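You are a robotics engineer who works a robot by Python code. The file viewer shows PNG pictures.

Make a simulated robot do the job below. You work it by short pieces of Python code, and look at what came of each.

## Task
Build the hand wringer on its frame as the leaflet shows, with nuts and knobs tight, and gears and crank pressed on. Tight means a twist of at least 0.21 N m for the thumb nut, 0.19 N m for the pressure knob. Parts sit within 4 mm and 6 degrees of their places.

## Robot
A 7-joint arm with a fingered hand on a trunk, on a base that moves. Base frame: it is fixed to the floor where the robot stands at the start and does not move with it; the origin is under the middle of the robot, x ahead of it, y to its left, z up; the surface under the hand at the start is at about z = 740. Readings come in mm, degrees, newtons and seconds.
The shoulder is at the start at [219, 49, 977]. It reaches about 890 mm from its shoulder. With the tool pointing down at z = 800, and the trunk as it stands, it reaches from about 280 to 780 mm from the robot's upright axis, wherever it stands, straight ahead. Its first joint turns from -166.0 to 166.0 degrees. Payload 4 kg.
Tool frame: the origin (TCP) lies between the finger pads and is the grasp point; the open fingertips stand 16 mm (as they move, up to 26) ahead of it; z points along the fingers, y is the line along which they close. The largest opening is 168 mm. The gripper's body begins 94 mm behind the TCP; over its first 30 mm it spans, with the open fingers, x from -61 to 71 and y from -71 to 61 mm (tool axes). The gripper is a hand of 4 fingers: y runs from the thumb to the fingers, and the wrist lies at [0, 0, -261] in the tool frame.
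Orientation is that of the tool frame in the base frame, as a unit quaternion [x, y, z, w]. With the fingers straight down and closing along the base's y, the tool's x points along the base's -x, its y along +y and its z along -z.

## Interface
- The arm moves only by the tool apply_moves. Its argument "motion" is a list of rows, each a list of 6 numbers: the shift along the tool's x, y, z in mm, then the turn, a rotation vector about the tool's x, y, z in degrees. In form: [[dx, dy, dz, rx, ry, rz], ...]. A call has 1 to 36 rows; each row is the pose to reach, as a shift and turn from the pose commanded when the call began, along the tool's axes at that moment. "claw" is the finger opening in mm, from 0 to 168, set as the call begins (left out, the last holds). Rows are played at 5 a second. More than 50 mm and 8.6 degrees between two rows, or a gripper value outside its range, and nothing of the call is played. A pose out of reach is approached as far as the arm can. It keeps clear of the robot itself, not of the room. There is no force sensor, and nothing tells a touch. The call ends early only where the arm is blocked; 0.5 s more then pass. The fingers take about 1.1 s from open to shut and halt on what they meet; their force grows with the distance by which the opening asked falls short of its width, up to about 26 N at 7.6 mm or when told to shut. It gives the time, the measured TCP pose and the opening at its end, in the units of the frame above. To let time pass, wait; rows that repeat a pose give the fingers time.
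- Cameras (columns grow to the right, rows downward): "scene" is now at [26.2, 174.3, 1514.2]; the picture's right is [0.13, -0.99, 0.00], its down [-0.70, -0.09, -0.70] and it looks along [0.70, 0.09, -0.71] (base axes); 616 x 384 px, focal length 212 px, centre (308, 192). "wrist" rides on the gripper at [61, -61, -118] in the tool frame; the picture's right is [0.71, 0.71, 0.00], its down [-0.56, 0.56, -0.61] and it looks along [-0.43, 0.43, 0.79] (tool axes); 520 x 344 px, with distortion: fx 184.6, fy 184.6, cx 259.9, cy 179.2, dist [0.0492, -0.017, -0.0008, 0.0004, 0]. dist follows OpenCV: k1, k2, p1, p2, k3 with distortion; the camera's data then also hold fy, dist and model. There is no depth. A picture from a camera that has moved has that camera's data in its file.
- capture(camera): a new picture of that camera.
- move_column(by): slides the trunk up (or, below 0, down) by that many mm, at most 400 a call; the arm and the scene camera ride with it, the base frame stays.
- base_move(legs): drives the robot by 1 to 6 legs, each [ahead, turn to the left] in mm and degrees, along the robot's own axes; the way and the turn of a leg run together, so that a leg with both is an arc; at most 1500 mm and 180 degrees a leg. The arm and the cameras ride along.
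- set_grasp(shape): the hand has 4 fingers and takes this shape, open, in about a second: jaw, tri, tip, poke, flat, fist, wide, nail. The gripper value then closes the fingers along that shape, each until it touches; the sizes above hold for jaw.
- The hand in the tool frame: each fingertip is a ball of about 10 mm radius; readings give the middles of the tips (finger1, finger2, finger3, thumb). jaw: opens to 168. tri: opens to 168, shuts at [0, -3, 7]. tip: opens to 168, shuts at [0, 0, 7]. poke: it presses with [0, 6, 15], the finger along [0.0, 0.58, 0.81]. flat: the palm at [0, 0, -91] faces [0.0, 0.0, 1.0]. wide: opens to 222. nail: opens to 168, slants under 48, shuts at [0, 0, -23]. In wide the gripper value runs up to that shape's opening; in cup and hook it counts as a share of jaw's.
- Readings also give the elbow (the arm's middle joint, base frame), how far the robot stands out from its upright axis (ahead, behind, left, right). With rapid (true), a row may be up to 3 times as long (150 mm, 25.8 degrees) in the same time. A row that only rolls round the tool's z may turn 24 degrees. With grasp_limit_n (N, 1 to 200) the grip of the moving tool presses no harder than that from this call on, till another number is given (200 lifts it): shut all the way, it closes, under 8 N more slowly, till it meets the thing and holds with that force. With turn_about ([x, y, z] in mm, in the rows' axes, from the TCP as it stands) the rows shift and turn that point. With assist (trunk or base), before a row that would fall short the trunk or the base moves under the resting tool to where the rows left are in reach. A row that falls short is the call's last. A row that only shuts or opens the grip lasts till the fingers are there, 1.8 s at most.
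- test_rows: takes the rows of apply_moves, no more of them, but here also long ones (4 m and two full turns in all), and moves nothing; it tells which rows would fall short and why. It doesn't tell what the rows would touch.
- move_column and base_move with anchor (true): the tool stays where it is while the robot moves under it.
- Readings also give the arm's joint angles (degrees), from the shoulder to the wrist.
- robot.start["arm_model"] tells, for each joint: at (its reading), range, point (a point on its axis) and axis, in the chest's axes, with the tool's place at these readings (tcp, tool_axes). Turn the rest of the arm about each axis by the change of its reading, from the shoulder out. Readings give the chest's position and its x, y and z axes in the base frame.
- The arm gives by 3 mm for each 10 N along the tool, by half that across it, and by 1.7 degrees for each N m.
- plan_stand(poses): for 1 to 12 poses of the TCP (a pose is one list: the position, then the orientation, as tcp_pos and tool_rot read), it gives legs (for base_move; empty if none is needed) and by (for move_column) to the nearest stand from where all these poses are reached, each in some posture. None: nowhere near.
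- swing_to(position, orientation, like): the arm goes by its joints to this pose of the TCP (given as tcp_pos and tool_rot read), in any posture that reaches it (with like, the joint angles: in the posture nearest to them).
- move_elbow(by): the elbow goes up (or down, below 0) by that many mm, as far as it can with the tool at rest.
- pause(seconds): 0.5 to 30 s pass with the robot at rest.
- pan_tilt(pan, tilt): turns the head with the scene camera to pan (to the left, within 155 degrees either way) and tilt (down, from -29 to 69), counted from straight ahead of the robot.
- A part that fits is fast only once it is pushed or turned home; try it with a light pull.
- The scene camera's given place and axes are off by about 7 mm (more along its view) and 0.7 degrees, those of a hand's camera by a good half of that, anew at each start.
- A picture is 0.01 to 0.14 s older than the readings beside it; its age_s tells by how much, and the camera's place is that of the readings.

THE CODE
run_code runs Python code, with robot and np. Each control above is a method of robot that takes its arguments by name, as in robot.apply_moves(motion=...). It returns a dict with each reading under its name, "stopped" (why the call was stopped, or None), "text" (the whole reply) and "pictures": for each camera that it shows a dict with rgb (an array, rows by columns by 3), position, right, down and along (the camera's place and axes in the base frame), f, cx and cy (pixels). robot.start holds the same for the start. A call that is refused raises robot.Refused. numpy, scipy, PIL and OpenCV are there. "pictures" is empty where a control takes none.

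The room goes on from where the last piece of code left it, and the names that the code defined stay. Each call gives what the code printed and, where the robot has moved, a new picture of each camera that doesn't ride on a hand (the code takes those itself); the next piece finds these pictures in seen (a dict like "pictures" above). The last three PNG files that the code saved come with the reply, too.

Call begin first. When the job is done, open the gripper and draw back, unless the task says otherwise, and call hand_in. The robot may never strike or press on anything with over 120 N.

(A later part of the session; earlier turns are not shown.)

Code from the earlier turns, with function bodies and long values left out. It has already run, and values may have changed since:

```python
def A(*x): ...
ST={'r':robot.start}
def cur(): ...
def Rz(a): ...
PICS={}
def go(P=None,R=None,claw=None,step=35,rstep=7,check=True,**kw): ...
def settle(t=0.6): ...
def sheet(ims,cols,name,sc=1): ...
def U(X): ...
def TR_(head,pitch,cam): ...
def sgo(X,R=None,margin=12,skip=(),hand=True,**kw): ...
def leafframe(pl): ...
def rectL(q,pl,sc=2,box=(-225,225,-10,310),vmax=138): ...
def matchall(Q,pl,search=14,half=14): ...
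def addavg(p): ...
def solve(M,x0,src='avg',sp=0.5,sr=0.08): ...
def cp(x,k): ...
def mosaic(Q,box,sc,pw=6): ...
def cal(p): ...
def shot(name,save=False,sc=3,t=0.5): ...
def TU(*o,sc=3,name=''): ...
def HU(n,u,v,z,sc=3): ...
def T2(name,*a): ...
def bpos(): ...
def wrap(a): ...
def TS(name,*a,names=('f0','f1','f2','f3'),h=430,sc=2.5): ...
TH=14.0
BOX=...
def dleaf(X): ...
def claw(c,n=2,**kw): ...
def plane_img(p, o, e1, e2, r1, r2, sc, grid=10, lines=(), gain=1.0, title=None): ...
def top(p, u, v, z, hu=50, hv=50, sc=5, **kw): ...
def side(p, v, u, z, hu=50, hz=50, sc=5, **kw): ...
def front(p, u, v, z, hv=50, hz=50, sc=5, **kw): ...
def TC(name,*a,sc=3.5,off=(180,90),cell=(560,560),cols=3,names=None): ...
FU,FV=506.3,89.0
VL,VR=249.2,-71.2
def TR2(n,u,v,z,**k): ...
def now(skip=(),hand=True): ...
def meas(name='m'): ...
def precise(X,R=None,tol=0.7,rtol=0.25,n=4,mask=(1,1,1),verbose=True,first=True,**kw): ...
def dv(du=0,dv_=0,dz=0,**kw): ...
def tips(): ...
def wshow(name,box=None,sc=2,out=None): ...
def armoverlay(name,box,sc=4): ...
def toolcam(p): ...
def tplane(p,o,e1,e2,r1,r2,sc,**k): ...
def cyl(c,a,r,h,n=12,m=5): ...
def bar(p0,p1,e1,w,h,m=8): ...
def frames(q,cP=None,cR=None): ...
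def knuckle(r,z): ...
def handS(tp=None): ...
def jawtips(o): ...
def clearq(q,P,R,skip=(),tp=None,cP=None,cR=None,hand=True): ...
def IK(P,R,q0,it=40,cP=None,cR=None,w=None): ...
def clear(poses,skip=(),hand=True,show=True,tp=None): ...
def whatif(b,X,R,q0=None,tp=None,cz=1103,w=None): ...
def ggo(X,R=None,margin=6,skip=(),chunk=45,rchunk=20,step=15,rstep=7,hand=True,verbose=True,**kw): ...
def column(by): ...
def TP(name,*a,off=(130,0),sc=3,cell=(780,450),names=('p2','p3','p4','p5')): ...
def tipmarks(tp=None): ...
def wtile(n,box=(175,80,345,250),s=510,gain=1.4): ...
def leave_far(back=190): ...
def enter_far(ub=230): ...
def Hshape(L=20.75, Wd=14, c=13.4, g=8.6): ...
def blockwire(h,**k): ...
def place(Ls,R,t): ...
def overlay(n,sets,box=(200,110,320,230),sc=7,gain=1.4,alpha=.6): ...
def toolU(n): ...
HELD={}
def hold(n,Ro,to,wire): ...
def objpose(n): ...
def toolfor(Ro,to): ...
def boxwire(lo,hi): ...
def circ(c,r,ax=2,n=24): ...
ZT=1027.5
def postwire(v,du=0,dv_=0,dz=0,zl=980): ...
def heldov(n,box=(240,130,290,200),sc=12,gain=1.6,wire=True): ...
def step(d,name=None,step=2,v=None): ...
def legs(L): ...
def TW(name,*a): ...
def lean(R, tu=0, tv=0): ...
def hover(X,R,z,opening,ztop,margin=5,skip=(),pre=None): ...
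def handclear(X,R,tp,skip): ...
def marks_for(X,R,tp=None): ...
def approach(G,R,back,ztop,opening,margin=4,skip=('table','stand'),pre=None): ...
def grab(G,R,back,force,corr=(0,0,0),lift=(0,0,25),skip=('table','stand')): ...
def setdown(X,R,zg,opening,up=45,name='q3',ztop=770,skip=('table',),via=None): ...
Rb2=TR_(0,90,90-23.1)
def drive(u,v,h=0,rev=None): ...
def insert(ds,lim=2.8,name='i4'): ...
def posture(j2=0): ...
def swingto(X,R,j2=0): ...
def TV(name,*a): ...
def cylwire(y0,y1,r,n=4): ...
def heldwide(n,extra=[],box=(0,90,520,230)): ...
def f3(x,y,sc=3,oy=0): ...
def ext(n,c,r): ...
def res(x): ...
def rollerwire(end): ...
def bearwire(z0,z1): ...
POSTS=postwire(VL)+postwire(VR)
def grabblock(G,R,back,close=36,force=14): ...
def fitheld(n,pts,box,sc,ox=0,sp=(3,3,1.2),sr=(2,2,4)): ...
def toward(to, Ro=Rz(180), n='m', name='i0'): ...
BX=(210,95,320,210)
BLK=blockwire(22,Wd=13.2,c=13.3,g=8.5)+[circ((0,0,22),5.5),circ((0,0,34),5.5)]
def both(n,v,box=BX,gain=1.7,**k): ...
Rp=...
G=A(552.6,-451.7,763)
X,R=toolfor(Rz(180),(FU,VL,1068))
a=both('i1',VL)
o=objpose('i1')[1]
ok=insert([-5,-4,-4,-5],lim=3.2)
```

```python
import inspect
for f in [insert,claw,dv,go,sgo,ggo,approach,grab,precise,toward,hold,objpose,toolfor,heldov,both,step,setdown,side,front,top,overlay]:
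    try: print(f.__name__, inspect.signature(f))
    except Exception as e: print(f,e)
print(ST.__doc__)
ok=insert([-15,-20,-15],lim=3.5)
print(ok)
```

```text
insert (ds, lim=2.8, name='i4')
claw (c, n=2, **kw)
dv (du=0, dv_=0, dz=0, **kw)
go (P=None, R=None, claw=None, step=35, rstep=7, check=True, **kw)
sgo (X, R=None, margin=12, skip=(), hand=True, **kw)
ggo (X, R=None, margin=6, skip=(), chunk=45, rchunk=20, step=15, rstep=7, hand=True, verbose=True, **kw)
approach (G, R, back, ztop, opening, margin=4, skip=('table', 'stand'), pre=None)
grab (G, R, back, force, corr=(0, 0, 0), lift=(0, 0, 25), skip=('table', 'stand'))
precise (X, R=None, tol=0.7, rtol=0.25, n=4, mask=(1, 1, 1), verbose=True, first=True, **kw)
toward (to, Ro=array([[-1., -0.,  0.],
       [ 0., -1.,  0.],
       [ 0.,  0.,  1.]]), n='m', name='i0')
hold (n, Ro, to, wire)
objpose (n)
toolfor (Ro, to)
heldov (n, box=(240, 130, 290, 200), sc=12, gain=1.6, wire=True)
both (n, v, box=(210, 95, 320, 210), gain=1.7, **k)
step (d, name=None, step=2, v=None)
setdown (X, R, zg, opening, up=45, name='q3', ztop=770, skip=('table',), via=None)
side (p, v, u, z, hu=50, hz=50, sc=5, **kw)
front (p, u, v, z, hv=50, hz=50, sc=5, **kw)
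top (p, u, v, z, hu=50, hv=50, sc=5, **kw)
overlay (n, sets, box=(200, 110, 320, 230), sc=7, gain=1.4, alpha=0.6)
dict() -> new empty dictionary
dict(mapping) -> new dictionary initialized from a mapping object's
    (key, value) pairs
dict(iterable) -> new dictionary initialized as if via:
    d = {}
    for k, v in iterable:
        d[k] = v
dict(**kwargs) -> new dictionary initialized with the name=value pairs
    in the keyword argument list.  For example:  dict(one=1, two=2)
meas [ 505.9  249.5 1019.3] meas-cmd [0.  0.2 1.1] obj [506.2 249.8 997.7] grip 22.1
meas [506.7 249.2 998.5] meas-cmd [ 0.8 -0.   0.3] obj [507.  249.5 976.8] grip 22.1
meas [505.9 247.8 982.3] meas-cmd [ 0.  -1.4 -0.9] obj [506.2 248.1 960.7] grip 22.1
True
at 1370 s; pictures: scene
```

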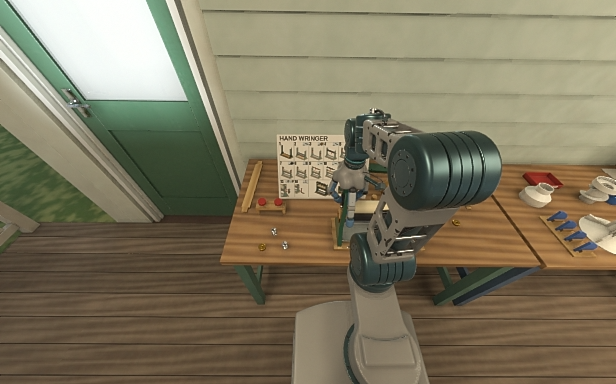

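```python
claw(48,n=4); settle(1.0); HELD.clear(); dv(0,0,130,step=20)
print(U(cur()[0]) if False else cur())
import inspect
print(BOX)
```

```text
t 1374.6 tcp [ 429.   365.1 1113. ] err [-1.5  0.9 -0.2] rot err 0.4 grip 47.8 J [-1.2, -7.2, -14.1, 107.6, 3.1, 86.5, -84.9] 
(array([ 429. ,  365.1, 1113. ]), array([[-1. , -0.2,  0. ],
       [-0.2,  1. , -0. ],
       [-0. , -0. , -1. ]]))
A (*x)
unit (v)
camK (p)
camR (p)
ray (p, u, v)
hit (p, u, v, z=740)
proj (p, X)
tri (obs)
upd (r, reset=False)
cur ()
brief (r)
rows_for (poses)
interp (P0, R0, P1, R1, step, rstep)
play (poses, claw=None, quiet=False, **kw)
rel (d, **kw)
test (P, R)
Rz (a)
Rx (a)
Ry (a)
down (yaw=0)
quat (R)
snap (name, cam='wrist', sc=3, save=True)
crop (p, box, sc=8, name='crop')
px (u, v, sc=3)
FK (q, chestP=None, chestR=None, pts=False)
reach (poses)
T (*o)
toolR (head, pitch, camang)
settle (t=0.6)
grasp (shape)
sheet (ims, cols, name, sc=1)
swing (P, R, like=None)
shot (name, save=False, sc=3, t=0.5)
W (u, v, z)
U (X)
base (legs, **kw)
sync ()
TU (*o, sc=3, name='')
TR_ (head, pitch, cam)
gu (u, v, z, R=None, **kw)
IK (P, R, q0, it=40, cP=None, cR=None, w=None)
dbox (X, b)
dleaf (X)
body (q, P, R, hand=True)
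clear (poses, skip=(), hand=True, show=True, tp=None)
sgo (X, R=None, margin=12, skip=(), hand=True, **kw)
LP (v, s, d)
rect (p, v0, v1, s0, s1, sc=4, L=None)
projn (p, X)
scan (lst)
mosaic (Q, box, sc, pw=6)
scan2 (lst)
undist (uv)
rv (v)
campose (p, mount, d=array([0., 0., 0., 0., 0., 0.]), src='cmd')
mk (p, o, Rc)
leafframe (pl)
rectL (q, pl, sc=2, box=(-225, 225, -10, 310), vmax=138)
matchall (Q, pl, search=14, half=14)
solve (M, x0, src='avg', sp=0.5, sr=0.08)
addavg (p)
cp (x, k)
cal (p)
HU (n, u, v, z, sc=3)
T2 (name, *a)
bpos ()
wrap (a)
drive (u, v, h=0, rev=None)
TS (name, *a, names=('f0', 'f1', 'f2', 'f3'), h=430, sc=2.5)
claw (c, n=2, **kw)
plane_img (p, o, e1, e2, r1, r2, sc, grid=10, lines=(), gain=1.0, title=None)
top (p, u, v, z, hu=50, hv=50, sc=5, **kw)
side (p, v, u, z, hu=50, hz=50, sc=5, **kw)
front (p, u, v, z, hv=50, hz=50, sc=5, **kw)
TC (name, *a, sc=3.5, off=(180, 90), cell=(560, 560), cols=3, names=None)
TR2 (n, u, v, z, **k)
now (skip=(), hand=True)
posture (j2=0)
meas (name='m')
precise (X, R=None, tol=0.7, rtol=0.25, n=4, mask=(1, 1, 1), verbose=True, first=True, **kw)
dv (du=0, dv_=0, dz=0, **kw)
tips ()
wshow (name, box=None, sc=2, out=None)
armoverlay (name, box, sc=4)
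toolcam (p)
tplane (p, o, e1, e2, r1, r2, sc, **k)
cyl (c, a, r, h, n=12, m=5)
bar (p0, p1, e1, w, h, m=8)
frames (q, cP=None, cR=None)
knuckle (r, z)
handS (tp=None)
jawtips (o)
clearq (q, P, R, skip=(), tp=None, cP=None, cR=None, hand=True)
whatif (b, X, R, q0=None, tp=None, cz=1103, w=None)
ggo (X, R=None, margin=6, skip=(), chunk=45, rchunk=20, step=15, rstep=7, hand=True, verbose=True, **kw)
column (by)
TP (name, *a, off=(130, 0), sc=3, cell=(780, 450), names=('p2', 'p3', 'p4', 'p5'))
tipmarks (tp=None)
wtile (n, box=(175, 80, 345, 250), s=510, gain=1.4)
enter_far (ub=230)
leave_far (back=190)
Hshape (L=20.75, Wd=14, c=13.4, g=8.6)
blockwire (h, **k)
place (Ls, R, t)
overlay (n, sets, box=(200, 110, 320, 230), sc=7, gain=1.4, alpha=0.6)
toolU (n)
hold (n, Ro, to, wire)
objpose (n)
toolfor (Ro, to)
boxwire (lo, hi)
circ (c, r, ax=2, n=24)
postwire (v, du=0, dv_=0, dz=0, zl=980)
both (n, v, box=(210, 95, 320, 210), gain=1.7, **k)
heldov (n, box=(240, 130, 290, 200), sc=12, gain=1.6, wire=True)
step (d, name=None, step=2, v=None)
legs (L)
TW (name, *a)
lean (R, tu=0, tv=0)
hover (X, R, z, opening, ztop, margin=5, skip=(), pre=None)
handclear (X, R, tp, skip)
res (x)
marks_for (X, R, tp=None)
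approach (G, R, back, ztop, opening, margin=4, skip=('table', 'stand'), pre=None)
grab (G, R, back, force, corr=(0, 0, 0), lift=(0, 0, 25), skip=('table', 'stand'))
setdown (X, R, zg, opening, up=45, name='q3', ztop=770, skip=('table',), via=None)
insert (ds, lim=2.8, name='i4')
swingto (X, R, j2=0)
TV (name, *a)
cylwire (y0, y1, r, n=4)
rollerwire (end)
heldwide (n, extra=[], box=(0, 90, 520, 230))
f3 (x, y, sc=3, oy=0)
ext (n, c, r)
bearwire (z0, z1)
grabblock (G, R, back, close=36, force=14)
fitheld (n, pts, box, sc, ox=0, sp=(3, 3, 1.2), sr=(2, 2, 4))
toward (to, Ro=array([[-1., -0.,  0.],
       [ 0., -1.,  0.],
       [ 0.,  0.,  1.]]), n='m', name='i0')
f (n, sets, box=(200, 110, 320, 230), sc=7, gain=1.4, alpha=0.6)
{'upL': ((476, 241, 740), (536.5, 257.5, 1028)), 'upR': ((476, -79.5, 740), (536.5, -63, 1028)), 'table': ((387, -1500, 700), (1000, 718, 740)), 'wall': ((1008, -2000, 0), (1300, 2000, 2500)), 'oil': ((715, -48, 740), (770, 5, 880)), 'crankh': ((640, 35, 740), (680, 80, 850)), 'knobs': ((610, 478, 740), (656, 615, 810)), 'studL': ((481, 245, 1020), (489, 253, 1064)), 'studR': ((524, -75, 1020), (532, -67, 1064)), 'footL': ((440, 241, 740), (573, 257.5, 830)), 'footR': ((440, -79.5, 740), (573, -63, 830)), 'base': ((430, -95, 740), (583, 273, 763)), 'rib1': ((780, 177, 740), (884, 187, 790)), 'stand': ((700, 98, 740), (895, 520, 743)), 'springA': ((497, 508, 740), (519, 530, 771)), 'bar': ((610, 628, 740), (968, 686, 754)), 'rib2': ((780, 425, 740), (884, 440, 790)), 'springB': ((434, 457, 740), (456, 479, 771)), 'nutB': ((424, 544, 740), (456, 576, 753)), 'roller1': ((484, -56, 864), (529, 234, 909)), 'shaft1': ((500, -118, 880), (512, -56, 893)), 'rack': ((645, -390, 740), (815, -205, 758)), 'roller2': ((484, -56, 911), (529, 234, 957)), 'shaft2': ((500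, -102, 928), (512, -56, 940)), 'nutA': ((550, -298, 740), (582, -266, 753))}
at 1375 s; pictures: scene
```

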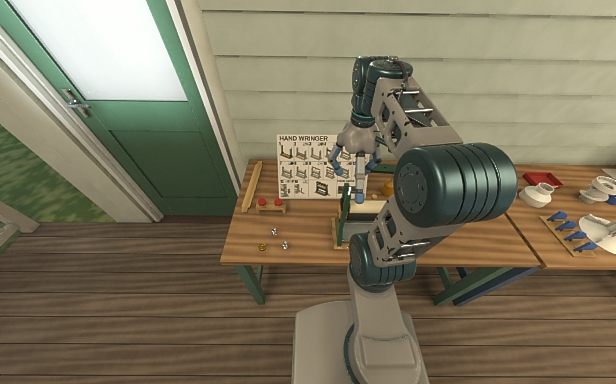

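```python
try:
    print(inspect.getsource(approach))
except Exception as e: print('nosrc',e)
shot('a0',save=False)
wshow('a0')
print(type(ST),ST.keys() if isinstance(ST,dict) else '')
print(list(PICS.keys()))
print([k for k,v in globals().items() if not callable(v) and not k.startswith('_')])
```

```text
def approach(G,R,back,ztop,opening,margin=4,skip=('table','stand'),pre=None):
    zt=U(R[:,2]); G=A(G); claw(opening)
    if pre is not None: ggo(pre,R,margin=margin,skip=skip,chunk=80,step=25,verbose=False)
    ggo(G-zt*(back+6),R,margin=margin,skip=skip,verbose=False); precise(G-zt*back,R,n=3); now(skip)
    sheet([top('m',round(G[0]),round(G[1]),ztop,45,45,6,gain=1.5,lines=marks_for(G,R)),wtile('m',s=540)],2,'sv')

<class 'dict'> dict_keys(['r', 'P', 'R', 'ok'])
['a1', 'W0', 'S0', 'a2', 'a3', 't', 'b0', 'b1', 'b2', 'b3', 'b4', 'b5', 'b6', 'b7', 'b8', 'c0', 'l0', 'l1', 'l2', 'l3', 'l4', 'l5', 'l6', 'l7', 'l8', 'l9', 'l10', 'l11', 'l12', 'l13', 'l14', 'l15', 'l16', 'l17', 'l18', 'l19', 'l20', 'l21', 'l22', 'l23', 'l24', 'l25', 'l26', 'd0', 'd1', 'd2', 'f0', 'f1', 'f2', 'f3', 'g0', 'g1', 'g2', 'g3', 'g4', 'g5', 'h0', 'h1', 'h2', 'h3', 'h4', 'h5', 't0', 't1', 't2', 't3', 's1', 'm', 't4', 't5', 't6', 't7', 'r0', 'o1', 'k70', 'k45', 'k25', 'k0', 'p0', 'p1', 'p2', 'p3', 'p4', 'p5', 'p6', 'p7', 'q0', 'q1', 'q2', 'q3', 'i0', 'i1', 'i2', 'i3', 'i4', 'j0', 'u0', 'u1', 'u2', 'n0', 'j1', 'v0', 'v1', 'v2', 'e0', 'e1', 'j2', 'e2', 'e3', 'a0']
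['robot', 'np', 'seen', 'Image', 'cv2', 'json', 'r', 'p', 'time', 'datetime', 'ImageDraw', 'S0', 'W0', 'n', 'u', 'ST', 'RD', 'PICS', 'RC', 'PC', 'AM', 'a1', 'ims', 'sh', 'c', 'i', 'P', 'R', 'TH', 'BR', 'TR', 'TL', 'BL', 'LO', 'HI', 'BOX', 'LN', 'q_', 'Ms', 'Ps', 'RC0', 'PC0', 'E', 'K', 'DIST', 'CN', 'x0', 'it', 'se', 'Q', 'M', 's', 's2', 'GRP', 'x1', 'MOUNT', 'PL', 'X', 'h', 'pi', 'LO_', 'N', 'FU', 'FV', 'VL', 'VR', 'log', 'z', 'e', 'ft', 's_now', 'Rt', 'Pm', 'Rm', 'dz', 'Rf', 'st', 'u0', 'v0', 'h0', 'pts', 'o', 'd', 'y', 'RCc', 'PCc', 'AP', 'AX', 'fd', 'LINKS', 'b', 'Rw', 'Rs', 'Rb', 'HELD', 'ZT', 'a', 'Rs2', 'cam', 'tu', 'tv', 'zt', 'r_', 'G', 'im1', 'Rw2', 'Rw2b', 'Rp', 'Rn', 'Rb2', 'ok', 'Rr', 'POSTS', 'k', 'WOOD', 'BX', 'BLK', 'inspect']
at 1375 s; pictures: scene, a0.png
```

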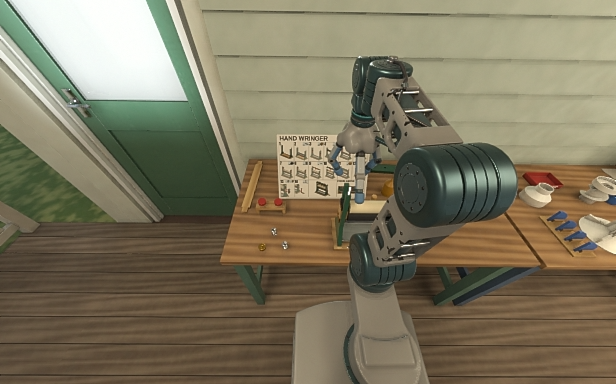

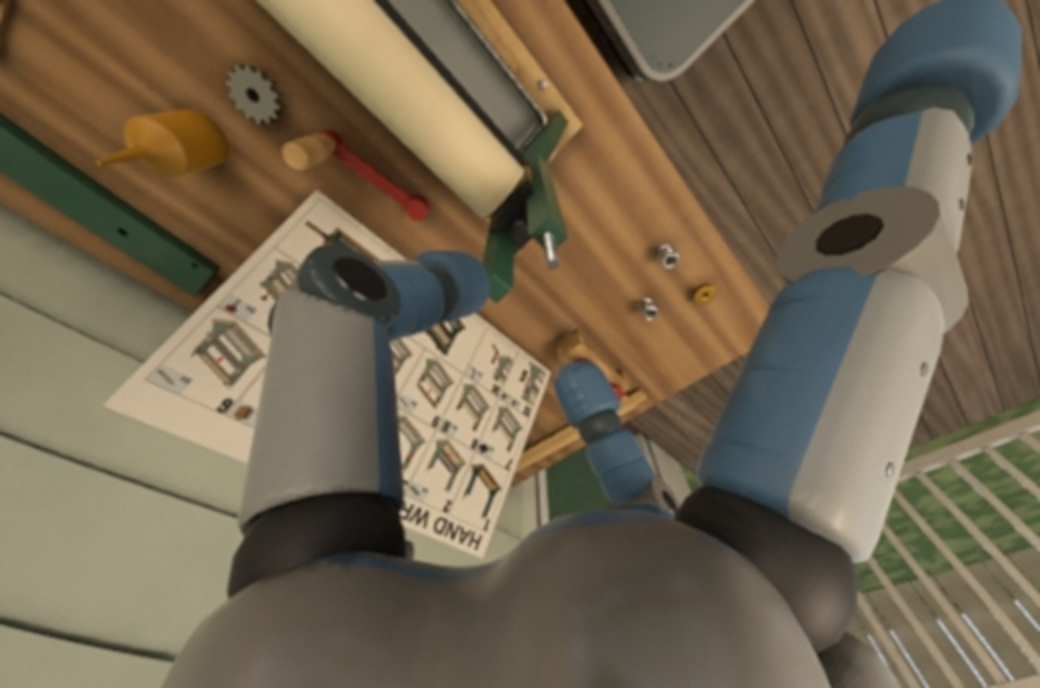

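```python
print(U(Rb2) if False else np.round(Rz(-TH)@Rb2,2))
print(np.round(Rz(-TH)@cur()[1],2))
```

```text
[[ 0.9  0.4  0. ]
 [ 0.4 -0.9  0. ]
 [ 0.   0.  -1. ]]
[[-1. -0.  0.]
 [-0.  1. -0.]
 [-0. -0. -1.]]
at 1375 s; pictures: none, as the robot has not moved
```

```python
print(BLK[0][:3],[ (L[:,2].min(),L[:,2].max()) for L in BLK[:6]])
ims=[overlay('a0',[(POSTS if False else postwire(VL),(255,0,255)),(place(BLK,Rz(180),A(FU,VL,937)),(0,255,255))],box=(220,70,320,170),sc=7,gain=1.8)]
Rv=TR_(0,80,90)
print(np.round(Rz(-TH)@Rv,2))
ims.append(side('a0',VL-14,FU,975,70,70,5,gain=1.8))
sheet(ims,2,'sv')
```

```text
[[20.8 13.2 22. ]
 [20.8  8.5 22. ]
 [13.3  8.5 22. ]] [(np.float64(22.0), np.float64(22.0)), (np.float64(0.0), np.float64(0.0)), (np.float64(0.0), np.float64(0.0)), (np.float64(0.0), np.float64(22.0)), (np.float64(0.0), np.float64(22.0)), (np.float64(0.0), np.float64(22.0))]
[[ 0.7  0.7  0.2]
 [ 0.7 -0.7 -0. ]
 [ 0.1  0.1 -1. ]]
at 1375 s; pictures: sv.png
```

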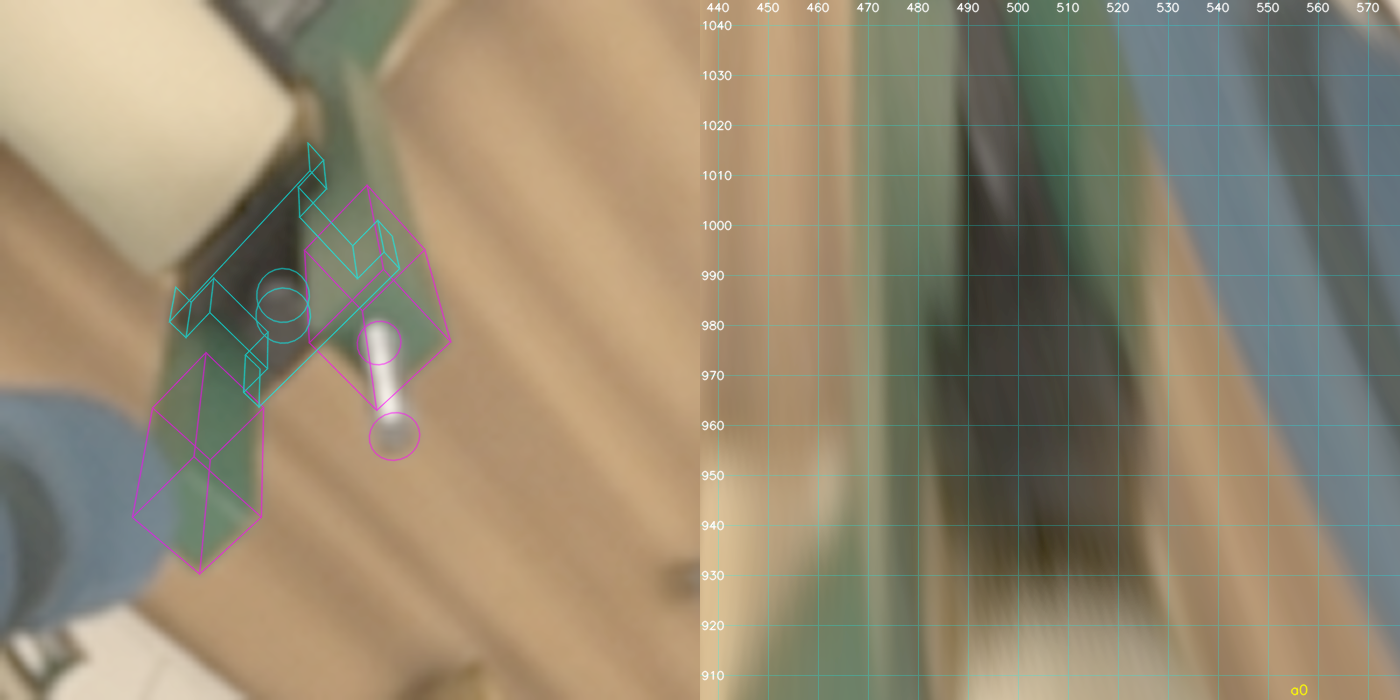

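```python
print([ (j['range']) for j in robot.start['arm_model']['joints']] if 'joints' in robot.start['arm_model'] else robot.start['arm_model'])
q0=A(ST['r']['joint angles'])
for ca in(135,180,225,270,315):
    whatif(bpos(),(508,519,767),TR_(0,90,ca),q0=q0,cz=1092)
Rl=TR_(0,90,135)
ggo((500,400,1100),lean(TR_(0,90,180),-8,0),chunk=80,step=25,margin=10)
ggo((500,420,980),TR_(0,90,135),chunk=80,step=25,margin=10)
shot('a1')
sheet([side('a1',VL+14,FU,950,90,90,4,gain=1.6),wtile('a1',box=(0,0,344,344),s=720)],2,'sv')
```

```text
{'at': [-17.27, 11.88, -1.9, 90.74, 0.39, 91.16, -85.01], 'range': [[-164.0, 164.0], [-135.0, 135.0], [-84.0, 118.0], [2.0, 147.0], [-84.0, 84.0], [-115.0, 115.0], [-172.0, 172.0]], 'point': [[60.0, -0.1, -159.7], [218.5, 49.2, -79.7], [218.5, 49.2, 0.1], [245.6, 51.7, 263.4], [455.4, 71.5, 303.6], [530.0, 78.0, 305.1], [530.0, 78.0, 235.1]], 'axis': [[0.0, 0.0001, -1.0], [0.0, 0.0001, -1.0], [-0.0938, 0.9956, 0.0001], [-0.0938, 0.9956, 0.0001], [0.0201, 0.002, -0.9998], [-0.0871, 0.9962, 0.0002], [0.0, 0.0002, -1.0]], 'slides': [False, False, False, False, False, False, False], 'tcp': [530.0, 78.1, 44.3], 'tool_axes': [[-1.0, -0.0001, 0.0], [-0.0001, 1.0, 0.0002], [0.0, 0.0002, -1.0]]}
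(np.float64(20.86723636924453), np.float64(215.55465303794782), -0.40000000000000036) (508, 519, 767) [-42.   9.  41. 112.   0.  27.  33.] e 0.1 [('springA', (12, 'tip')), ('nutB', (21, 'tip')), ('knobs', (24, 'fing')), ('springB', (31, 'tip'))]
(np.float64(20.86723636924453), np.float64(215.55465303794782), -0.40000000000000036) (508, 519, 767) [-36.   0.  41. 113.   0.  27. -10.] e 0.0 [('springA', (7, 'tip')), ('springB', (11, 'tip')), ('nutB', (31, 'tip')), ('knobs', (33, 'tip'))]
(np.float64(20.86723636924453), np.float64(215.55465303794782), -0.40000000000000036) (508, 519, 767) [-30.  -9.  41. 112.   0.  27. -52.] e 0.0 [('knobs', (-10, 'tip')), ('springA', (12, 'tip')), ('springB', (41, 'tip')), ('nutB', (42, 'tip'))]
(np.float64(20.86723636924453), np.float64(215.55465303794782), -0.40000000000000036) (508, 519, 767) [-24. -18.  41. 111.   0.  27. -94.] e 0.0 [('knobs', (4, 'tip')), ('springA', (7, 'tip')), ('nutB', (19, 'tip')), ('springB', (20, 'tip'))]
(np.float64(20.86723636924453), np.float64(215.55465303794782), -0.40000000000000036) (508, 519, 767) [ -18.  -26.   42.  110.    0.   28. -137.] e 0.0 [('springA', (12, 'tip')), ('nutB', (22, 'tip')), ('knobs', (25, 'fing')), ('springB', (31, 'tip'))]
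clear [('upL', (111, 'tip', 0)), ('studL', (114, 'tip', 0)), ('footL', (165, 'link1', 0)), ('roller2', (183, 'tip', 0))] q [-27.  -4. -14. 111.  18.  76. -32.] ikerr 0.0
clear [('upL', (27, 'tip', 0)), ('studL', (41, 'tip', 0)), ('roller2', (60, 'tip', 0)), ('roller1', (93, 'tip', 0))] q [-31.   7.  -0. 121.   0.  60.  23.] ikerr 0.0
at 1383 s; pictures: scene, sv.png
```

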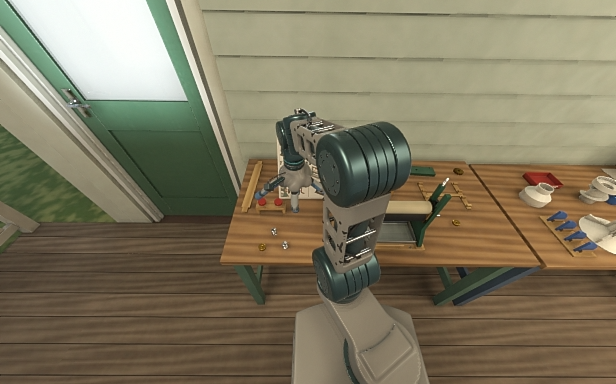

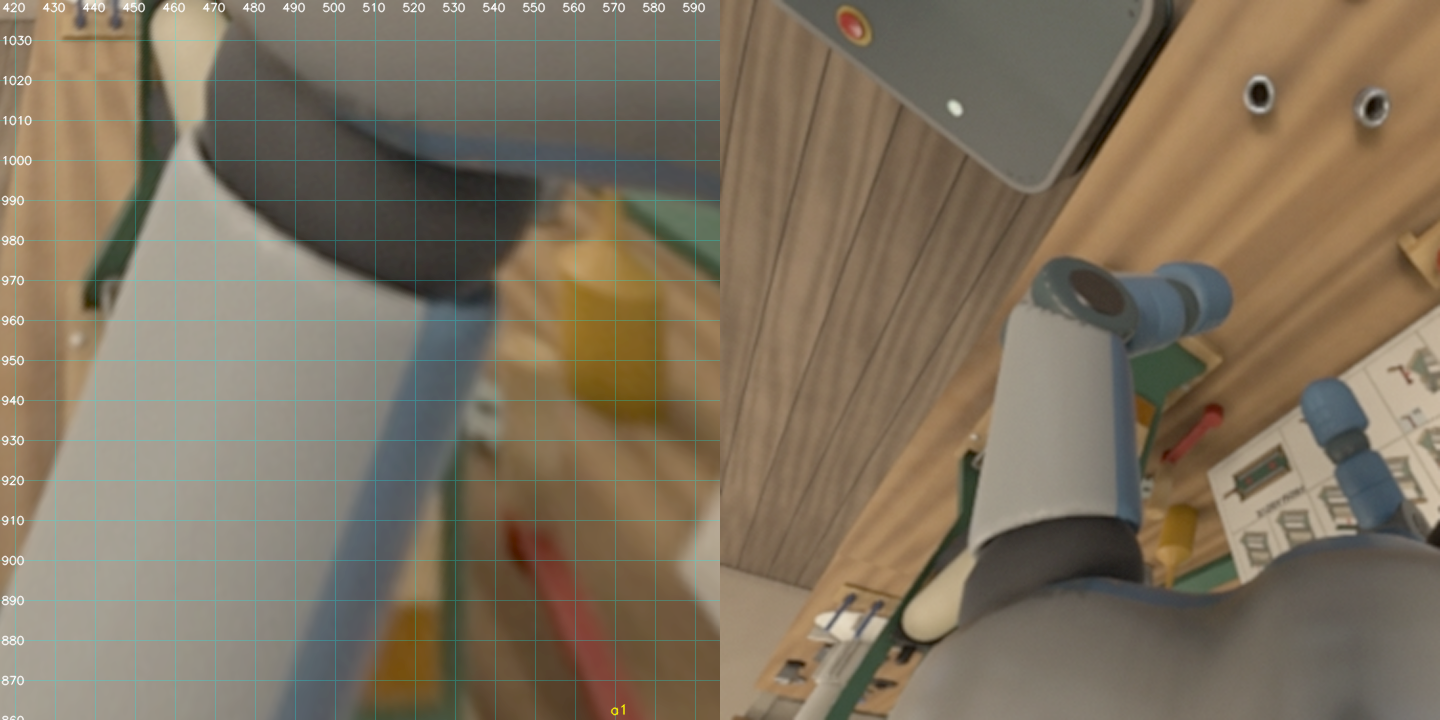

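```python
ggo((506,400,960),lean(TR_(0,90,90),0,10),chunk=80,step=25,margin=10)
shot('a1')
sheet([side('a1',VL+14,FU,950,90,90,4,gain=1.6),wtile('a1',box=(130,84,390,344),s=720)],2,'sv')
```

```text
clear [('upL', (72, 'tip', 0)), ('studL', (84, 'tip', 0)), ('roller2', (99, 'tip', 0)), ('roller1', (121, 'tip', 0))] q [-40.  12.   7. 118.  17.  59.  57.] ikerr 0.0
at 1387 s; pictures: scene, sv.png
```

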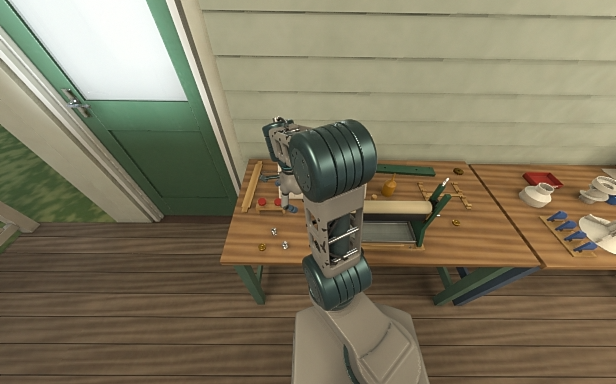

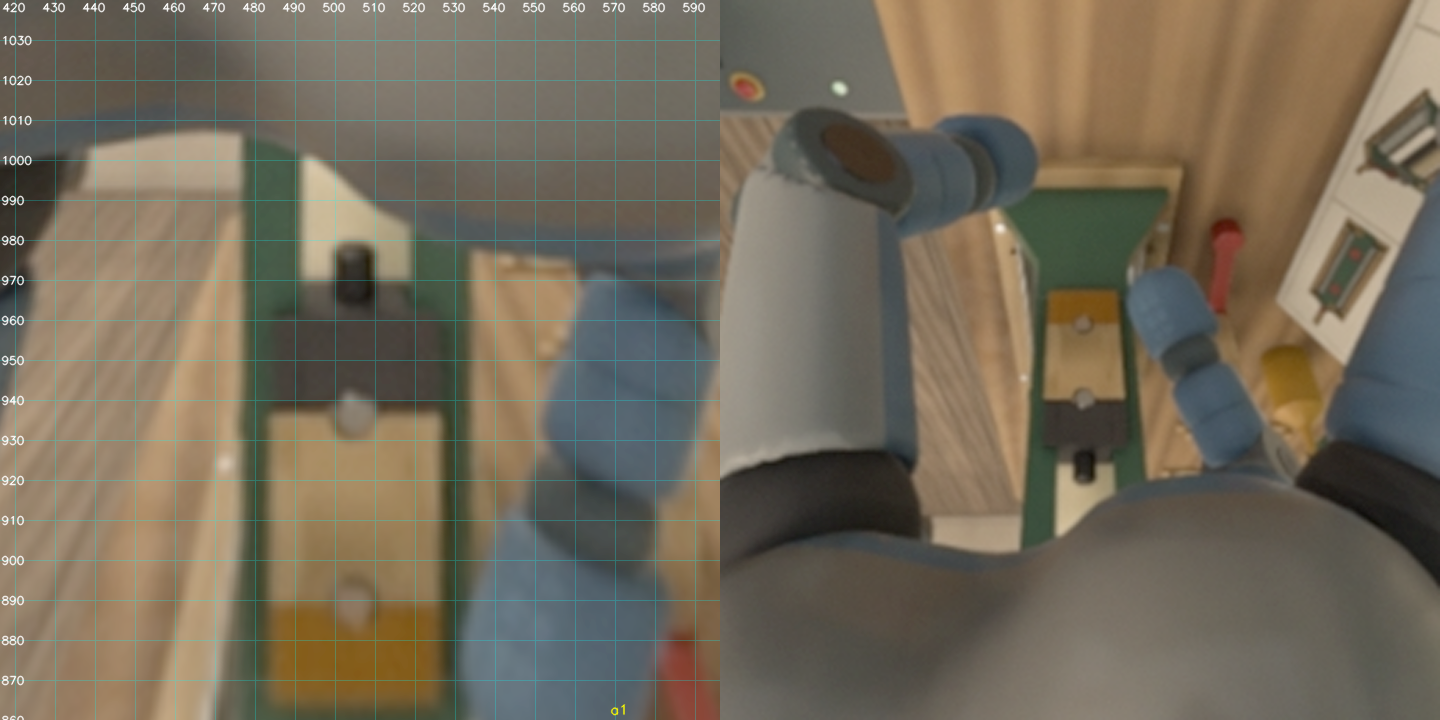

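```python
Rs=TR_(0,90,135)
BOX['stackL']=((485,235,860),(528,263.5,960)); BOX['stackR']=((485,-85.5,860),(528,-57,960))
ggo((508,519,900),Rs,chunk=80,step=25,margin=10)
approach((508,519,767),Rs,40,771,40,skip=('table','stand','springA'))
```

```text
clear [('knobs', (97, 'tip', 0)), ('springA', (112, 'tip', 0)), ('springB', (118, 'tip', 0)), ('stackL', (121, 'tip', 0))] q [-38.   4.  20. 113.  -0.  47.  34.] ikerr 0.0
at [508.9 519.  807.4] err [ 0.9 -0.   0.4] rot [0.15, 0.1, 0.26] iters 2 cmd off [ 0.  -1.2  0.6]
clear [('knobs', (42, 'fing', 0)), ('springB', (44, 'tip', 0)), ('nutB', (48, 'tip', 0)), ('bar', (111, 'tip', 0))] q [-38.   3.  34. 114.  -0.  32.  34.] ikerr 0.0
at 1397 s; pictures: scene, sv.png
```

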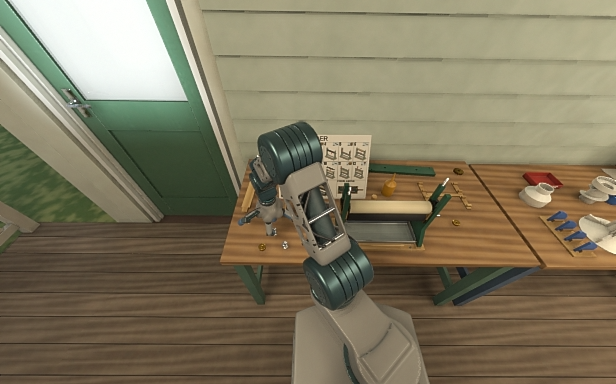

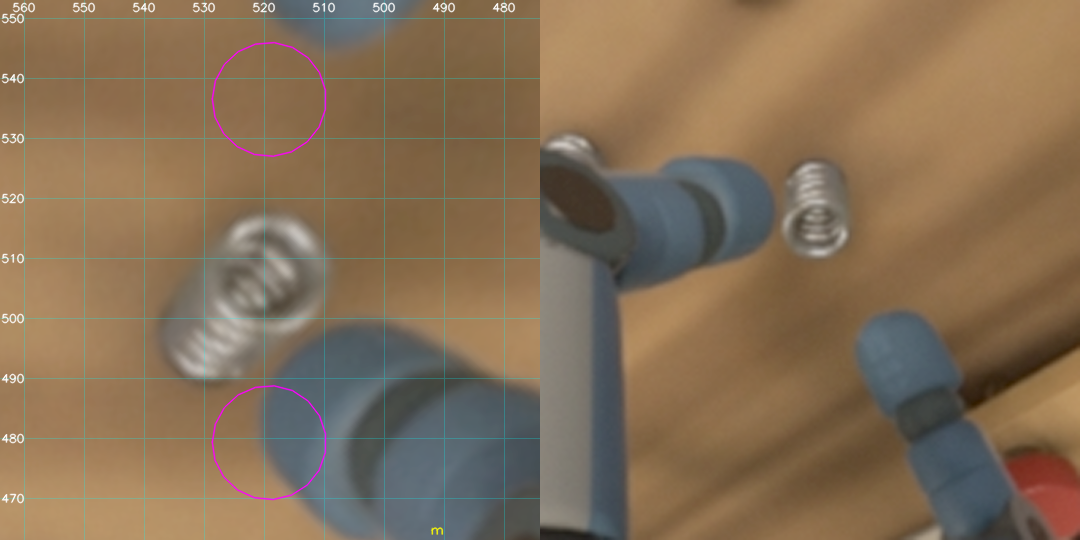

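```python
G=(507.6,519.2,768)
grabblock(G,Rs,38,close=0,force=6)
SPR=[circ((0,0,z),r_) for z,r_ in((0,10),(30,10),(30,7))]
P,R=toolU('q1'); hold('q1',Rz(180),(P[0],P[1],741),SPR)
sheet([heldov(n,box=(225,125,295,205),sc=8) for n in('q0','q1','q2')],3,'sv')
```

```text
at [507.6 519.  768.3] err [ 0.  -0.2  0.3] rot [0.07, 0.11, 0.3] iters 2 cmd off [-0.1 -0.2 -0.2]
18.2 [[106.2, -0.1, 0.9], [0.0, 17.2, 7.3], [-103.7, 0.2, 2.2], [-0.4, -17.8, 5.3]]
18.2 [[96.8, -0.3, 5.4], [0.0, 17.2, 7.3], [-97.5, -0.4, 5.7], [-0.4, -17.8, 5.3]]
at 1405 s; pictures: scene, sv.png
```

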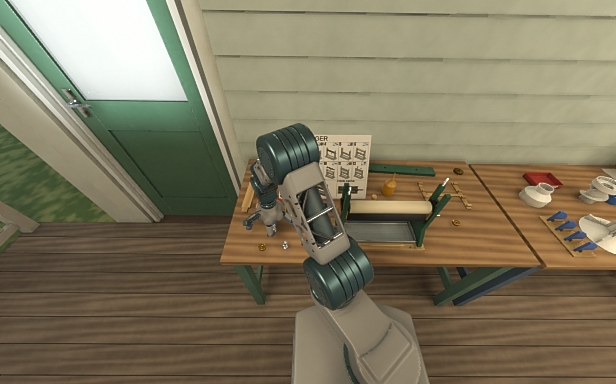

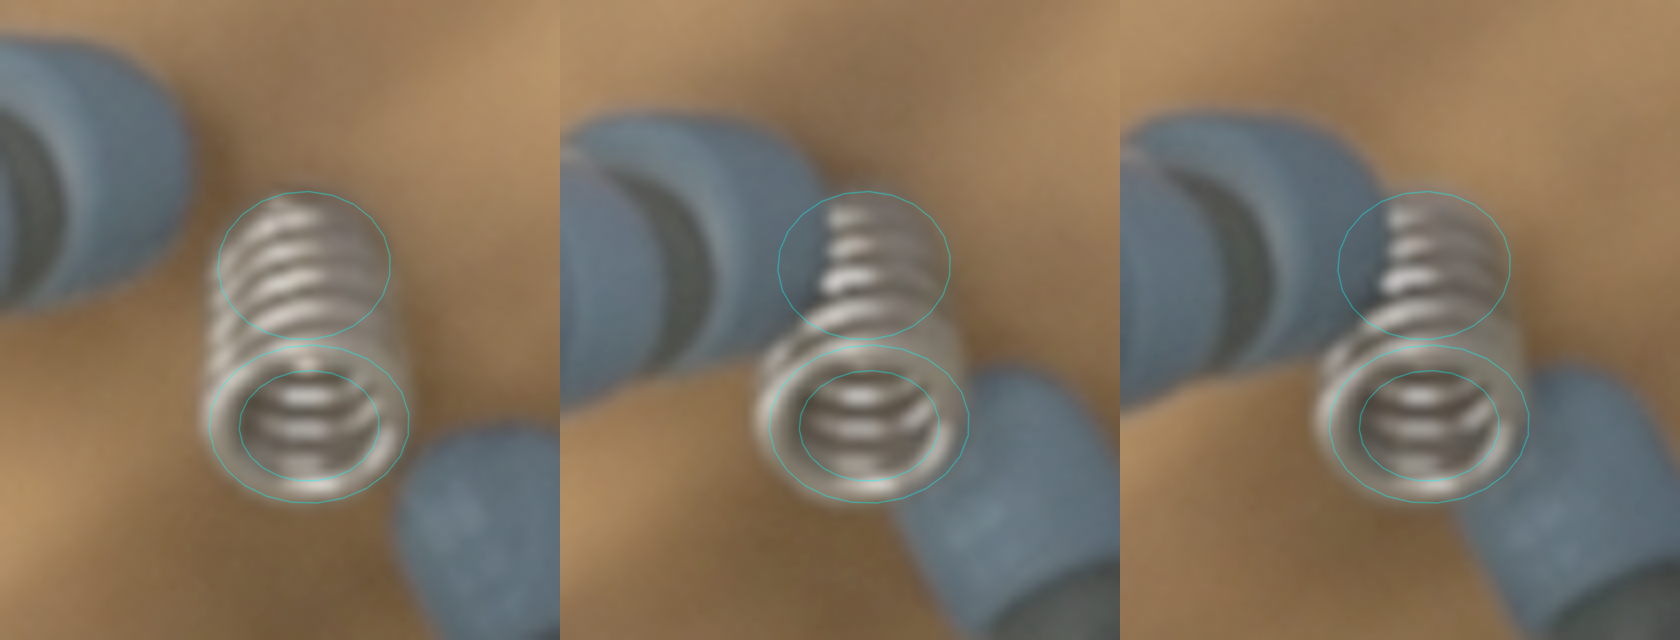

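```python
HELD['t']=HELD['t']+A(-.55,-.55,0)
BOX.pop('springA')
Rb=TR_(0,90,225)
HELD['R']=(Rz(-TH)@Rb).T@Rz(180)   # round part: yaw is free
ggo((506,480,930),Rs,chunk=80,step=25,verbose=False)
ggo((506,400,1085),Rb,chunk=80,step=25)
ggo((FU,VL,1085),Rb,chunk=80,step=20,margin=3)
X,R=toolfor(Rz(180),(FU,VL,1030)); ggo(X,R,margin=2); precise(X,R,first=False)
PEG=lambda v:[circ((FU,v,959),5.5),circ((FU,v,970),5.5)]
def ov2(n,v,box=(215,85,315,205),sc=7):
    Ro,to=objpose(n); print('obj',to)
    return overlay(n,[(place(HELD['wire'],Ro,to),(0,255,255)),(postwire(v)+PEG(v),(255,0,255))],box=box,sc=sc,gain=1.7,alpha=.45)
sheet([ov2('m',VL)],1,'sv')
```

```text
clear [('studL', (98, 'fing', 0)), ('upL', (117, 'fing', 0)), ('footL', (152, 'link1', 0)), ('stackL', (158, 'tip', 0))] q [-16. -11.  -6. 105.  -1.  80. -62.] ikerr 0.0
clear [('studL', (16, 'tip', 0)), ('upL', (43, 'tip', 0)), ('stackL', (110, 'tip', 0)), ('roller2', (113, 'tip', 0))] q [  1. -10. -14. 113.   1.  81. -82.] ikerr 0.0
clear [('studL', (10, 'tip', 0)), ('upL', (15, 'tip', 0)), ('stackL', (81, 'tip', 0)), ('roller2', (84, 'tip', 0))] q [  1. -10. -14. 118.   1.  75. -82.] ikerr 0.0
at [ 505.9  250.2 1057.2] err [ 0.2  0.5 -0. ] rot [-0.13, -0.11, -0.02] iters 1 cmd off [ 0.6 -0.   0. ]
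obj [ 506.6  249.6 1030. ]
at 1418 s; pictures: scene, sv.png
```

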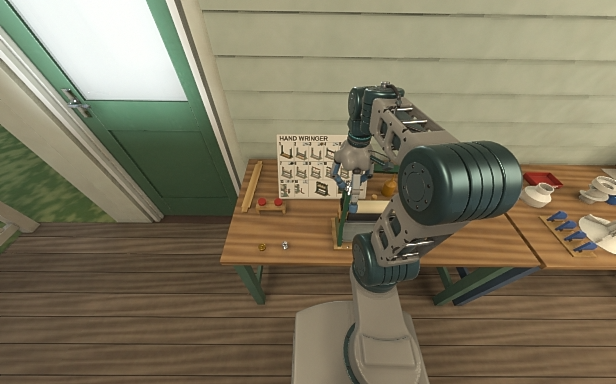

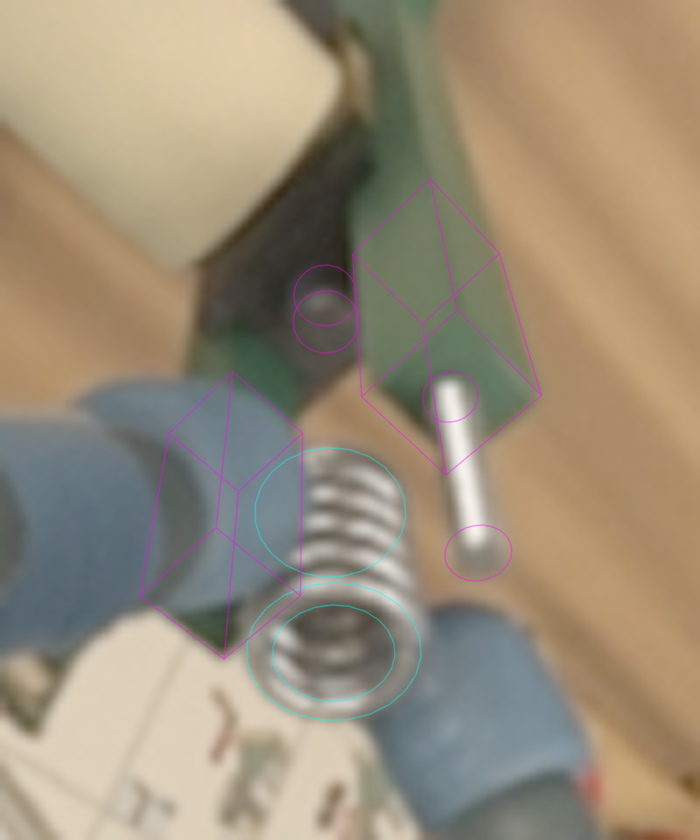

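```python
ok=insert([-15,-15,-15],lim=3.0,name='i1')
toward((FU-0.3,VL,978),n='i1',name='i2')
sheet([ov2('i1',VL,box=(225,110,300,205),sc=9),ov2('i2',VL,box=(225,110,300,205),sc=9)],2,'sv')
```

```text
meas [ 505.5  251.5 1041.7] meas-cmd [-0.7  1.8 -0.6] obj [ 506.2  250.9 1014.5] grip 18.1
meas [ 506.7  250.4 1027.1] meas-cmd [ 0.4  0.7 -0.2] obj [507.3 249.8 999.9] grip 18.1
meas [ 505.4  250.4 1012.5] meas-cmd [-0.9  0.7  0.2] obj [506.  249.8 985.3] grip 18.1
obj [506.  249.8 985.3]
obj [507.1 249.1 978.3]
at 1425 s; pictures: scene, sv.png
```

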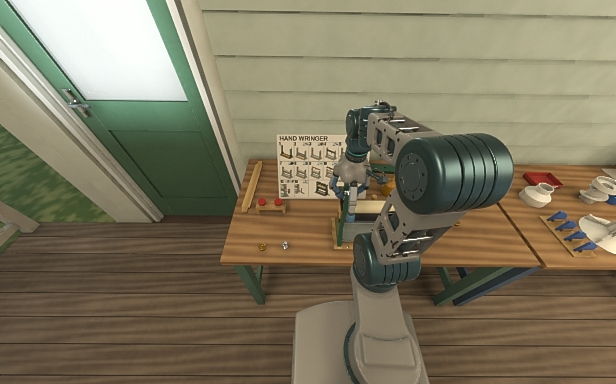

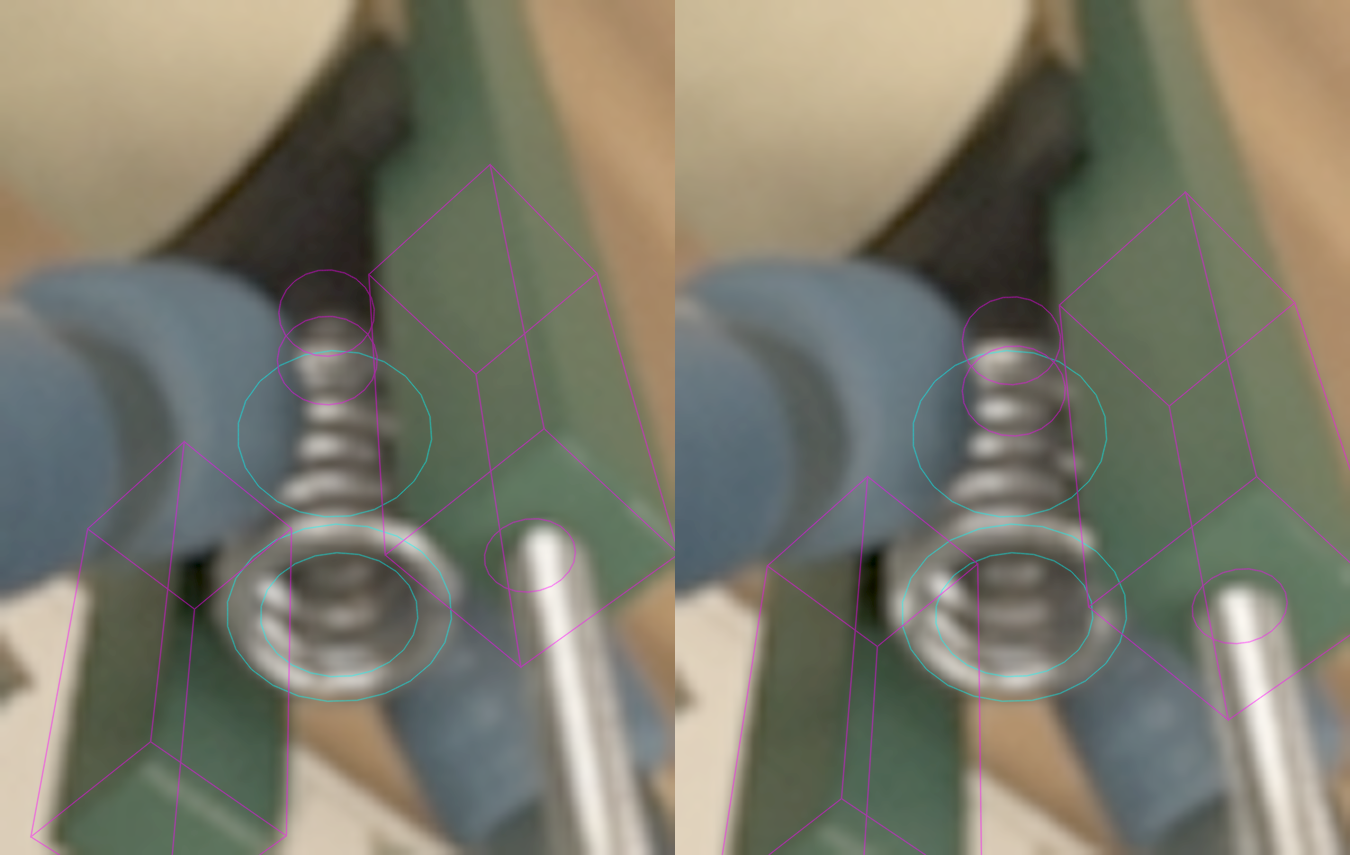

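```python
toward((FU,VL+.3,973),n='i2',name='i2'); print(objpose('i2')[1])
ok=insert([-4,-4,-4],lim=2.5,name='i3')
print(ST['r']['fingertips'])
sheet([ov2('i2',VL,box=(225,110,300,205),sc=9),ov2('i3',VL,box=(225,110,300,205),sc=9)],2,'sv')
```

```text
[506.3 249.3 972.8]
meas [505.2 250.3 996.3] meas-cmd [-0.1  0.7  0.7] obj [505.9 249.7 969.1] grip 18.3
meas [505.7 249.9 991.6] meas-cmd [0.3 0.3 0. ] obj [506.3 249.3 964.4] grip 18.3
meas [505.3 249.9 987.9] meas-cmd [-0.1  0.3  0.3] obj [505.9 249.3 960.7] grip 18.3
[[96.8, -0.3, 5.4], [-0.3, 16.5, 6.3], [-97.5, -0.4, 5.7], [-0.4, -17.8, 5.3]]
obj [506.3 249.3 972.8]
obj [505.9 249.3 960.7]
at 1430 s; pictures: scene, sv.png
```

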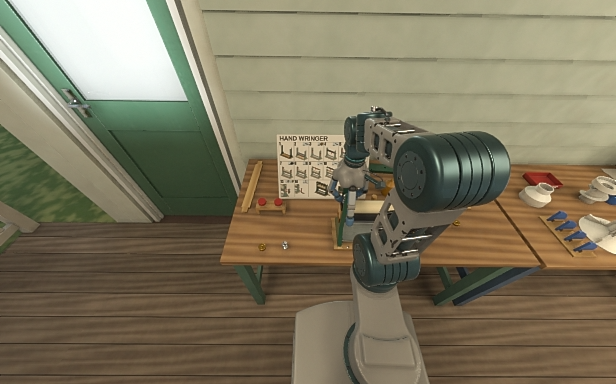

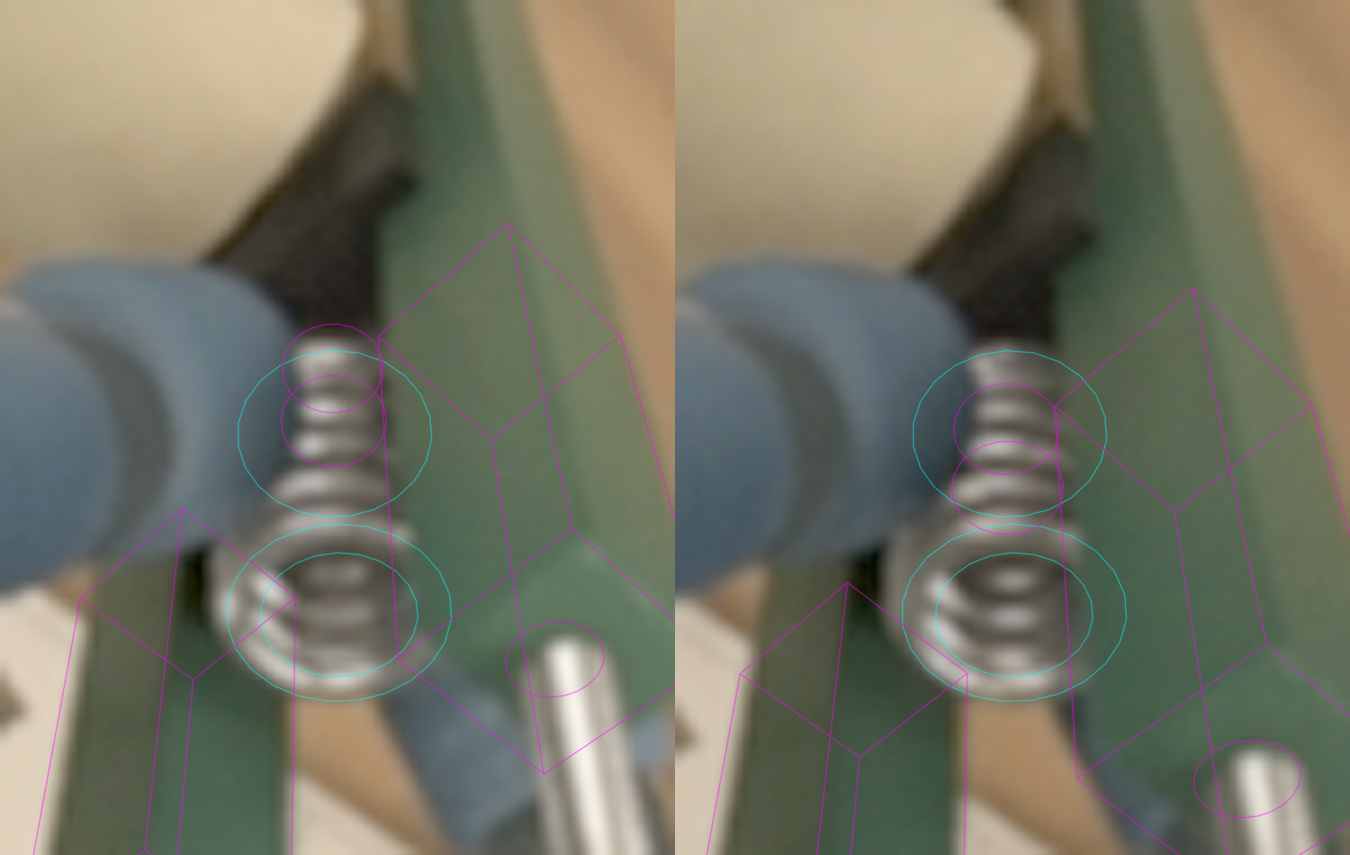

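```python
insert([-2],name='i3')
claw(28,n=3); claw(42,n=3); settle(0.6); dv(0,0,100,step=15); shot('i4')
sheet([overlay('i4',[(postwire(VL),(255,0,255)),(place(SPR,np.eye(3),A(FU,VL,959)),(0,255,255))],box=(225,70,315,180),sc=8,gain=1.7,alpha=.4)],1,'sv')
HS=dict(HELD); HELD.clear()
```

```text
meas [504.9 249.5 987.8] meas-cmd [-0.5 -0.1  2.2] obj [505.6 248.9 960.6] grip 18.5
t 1436.7 tcp [ 429.3  366.  1085.2] err [-0.7  1.6 -0.4] rot err 0.2 grip 41.9 J [0.1, -8.9, -14.1, 113.1, 1.0, 80.9, -82.6]
at 1437 s; pictures: scene, sv.png
```

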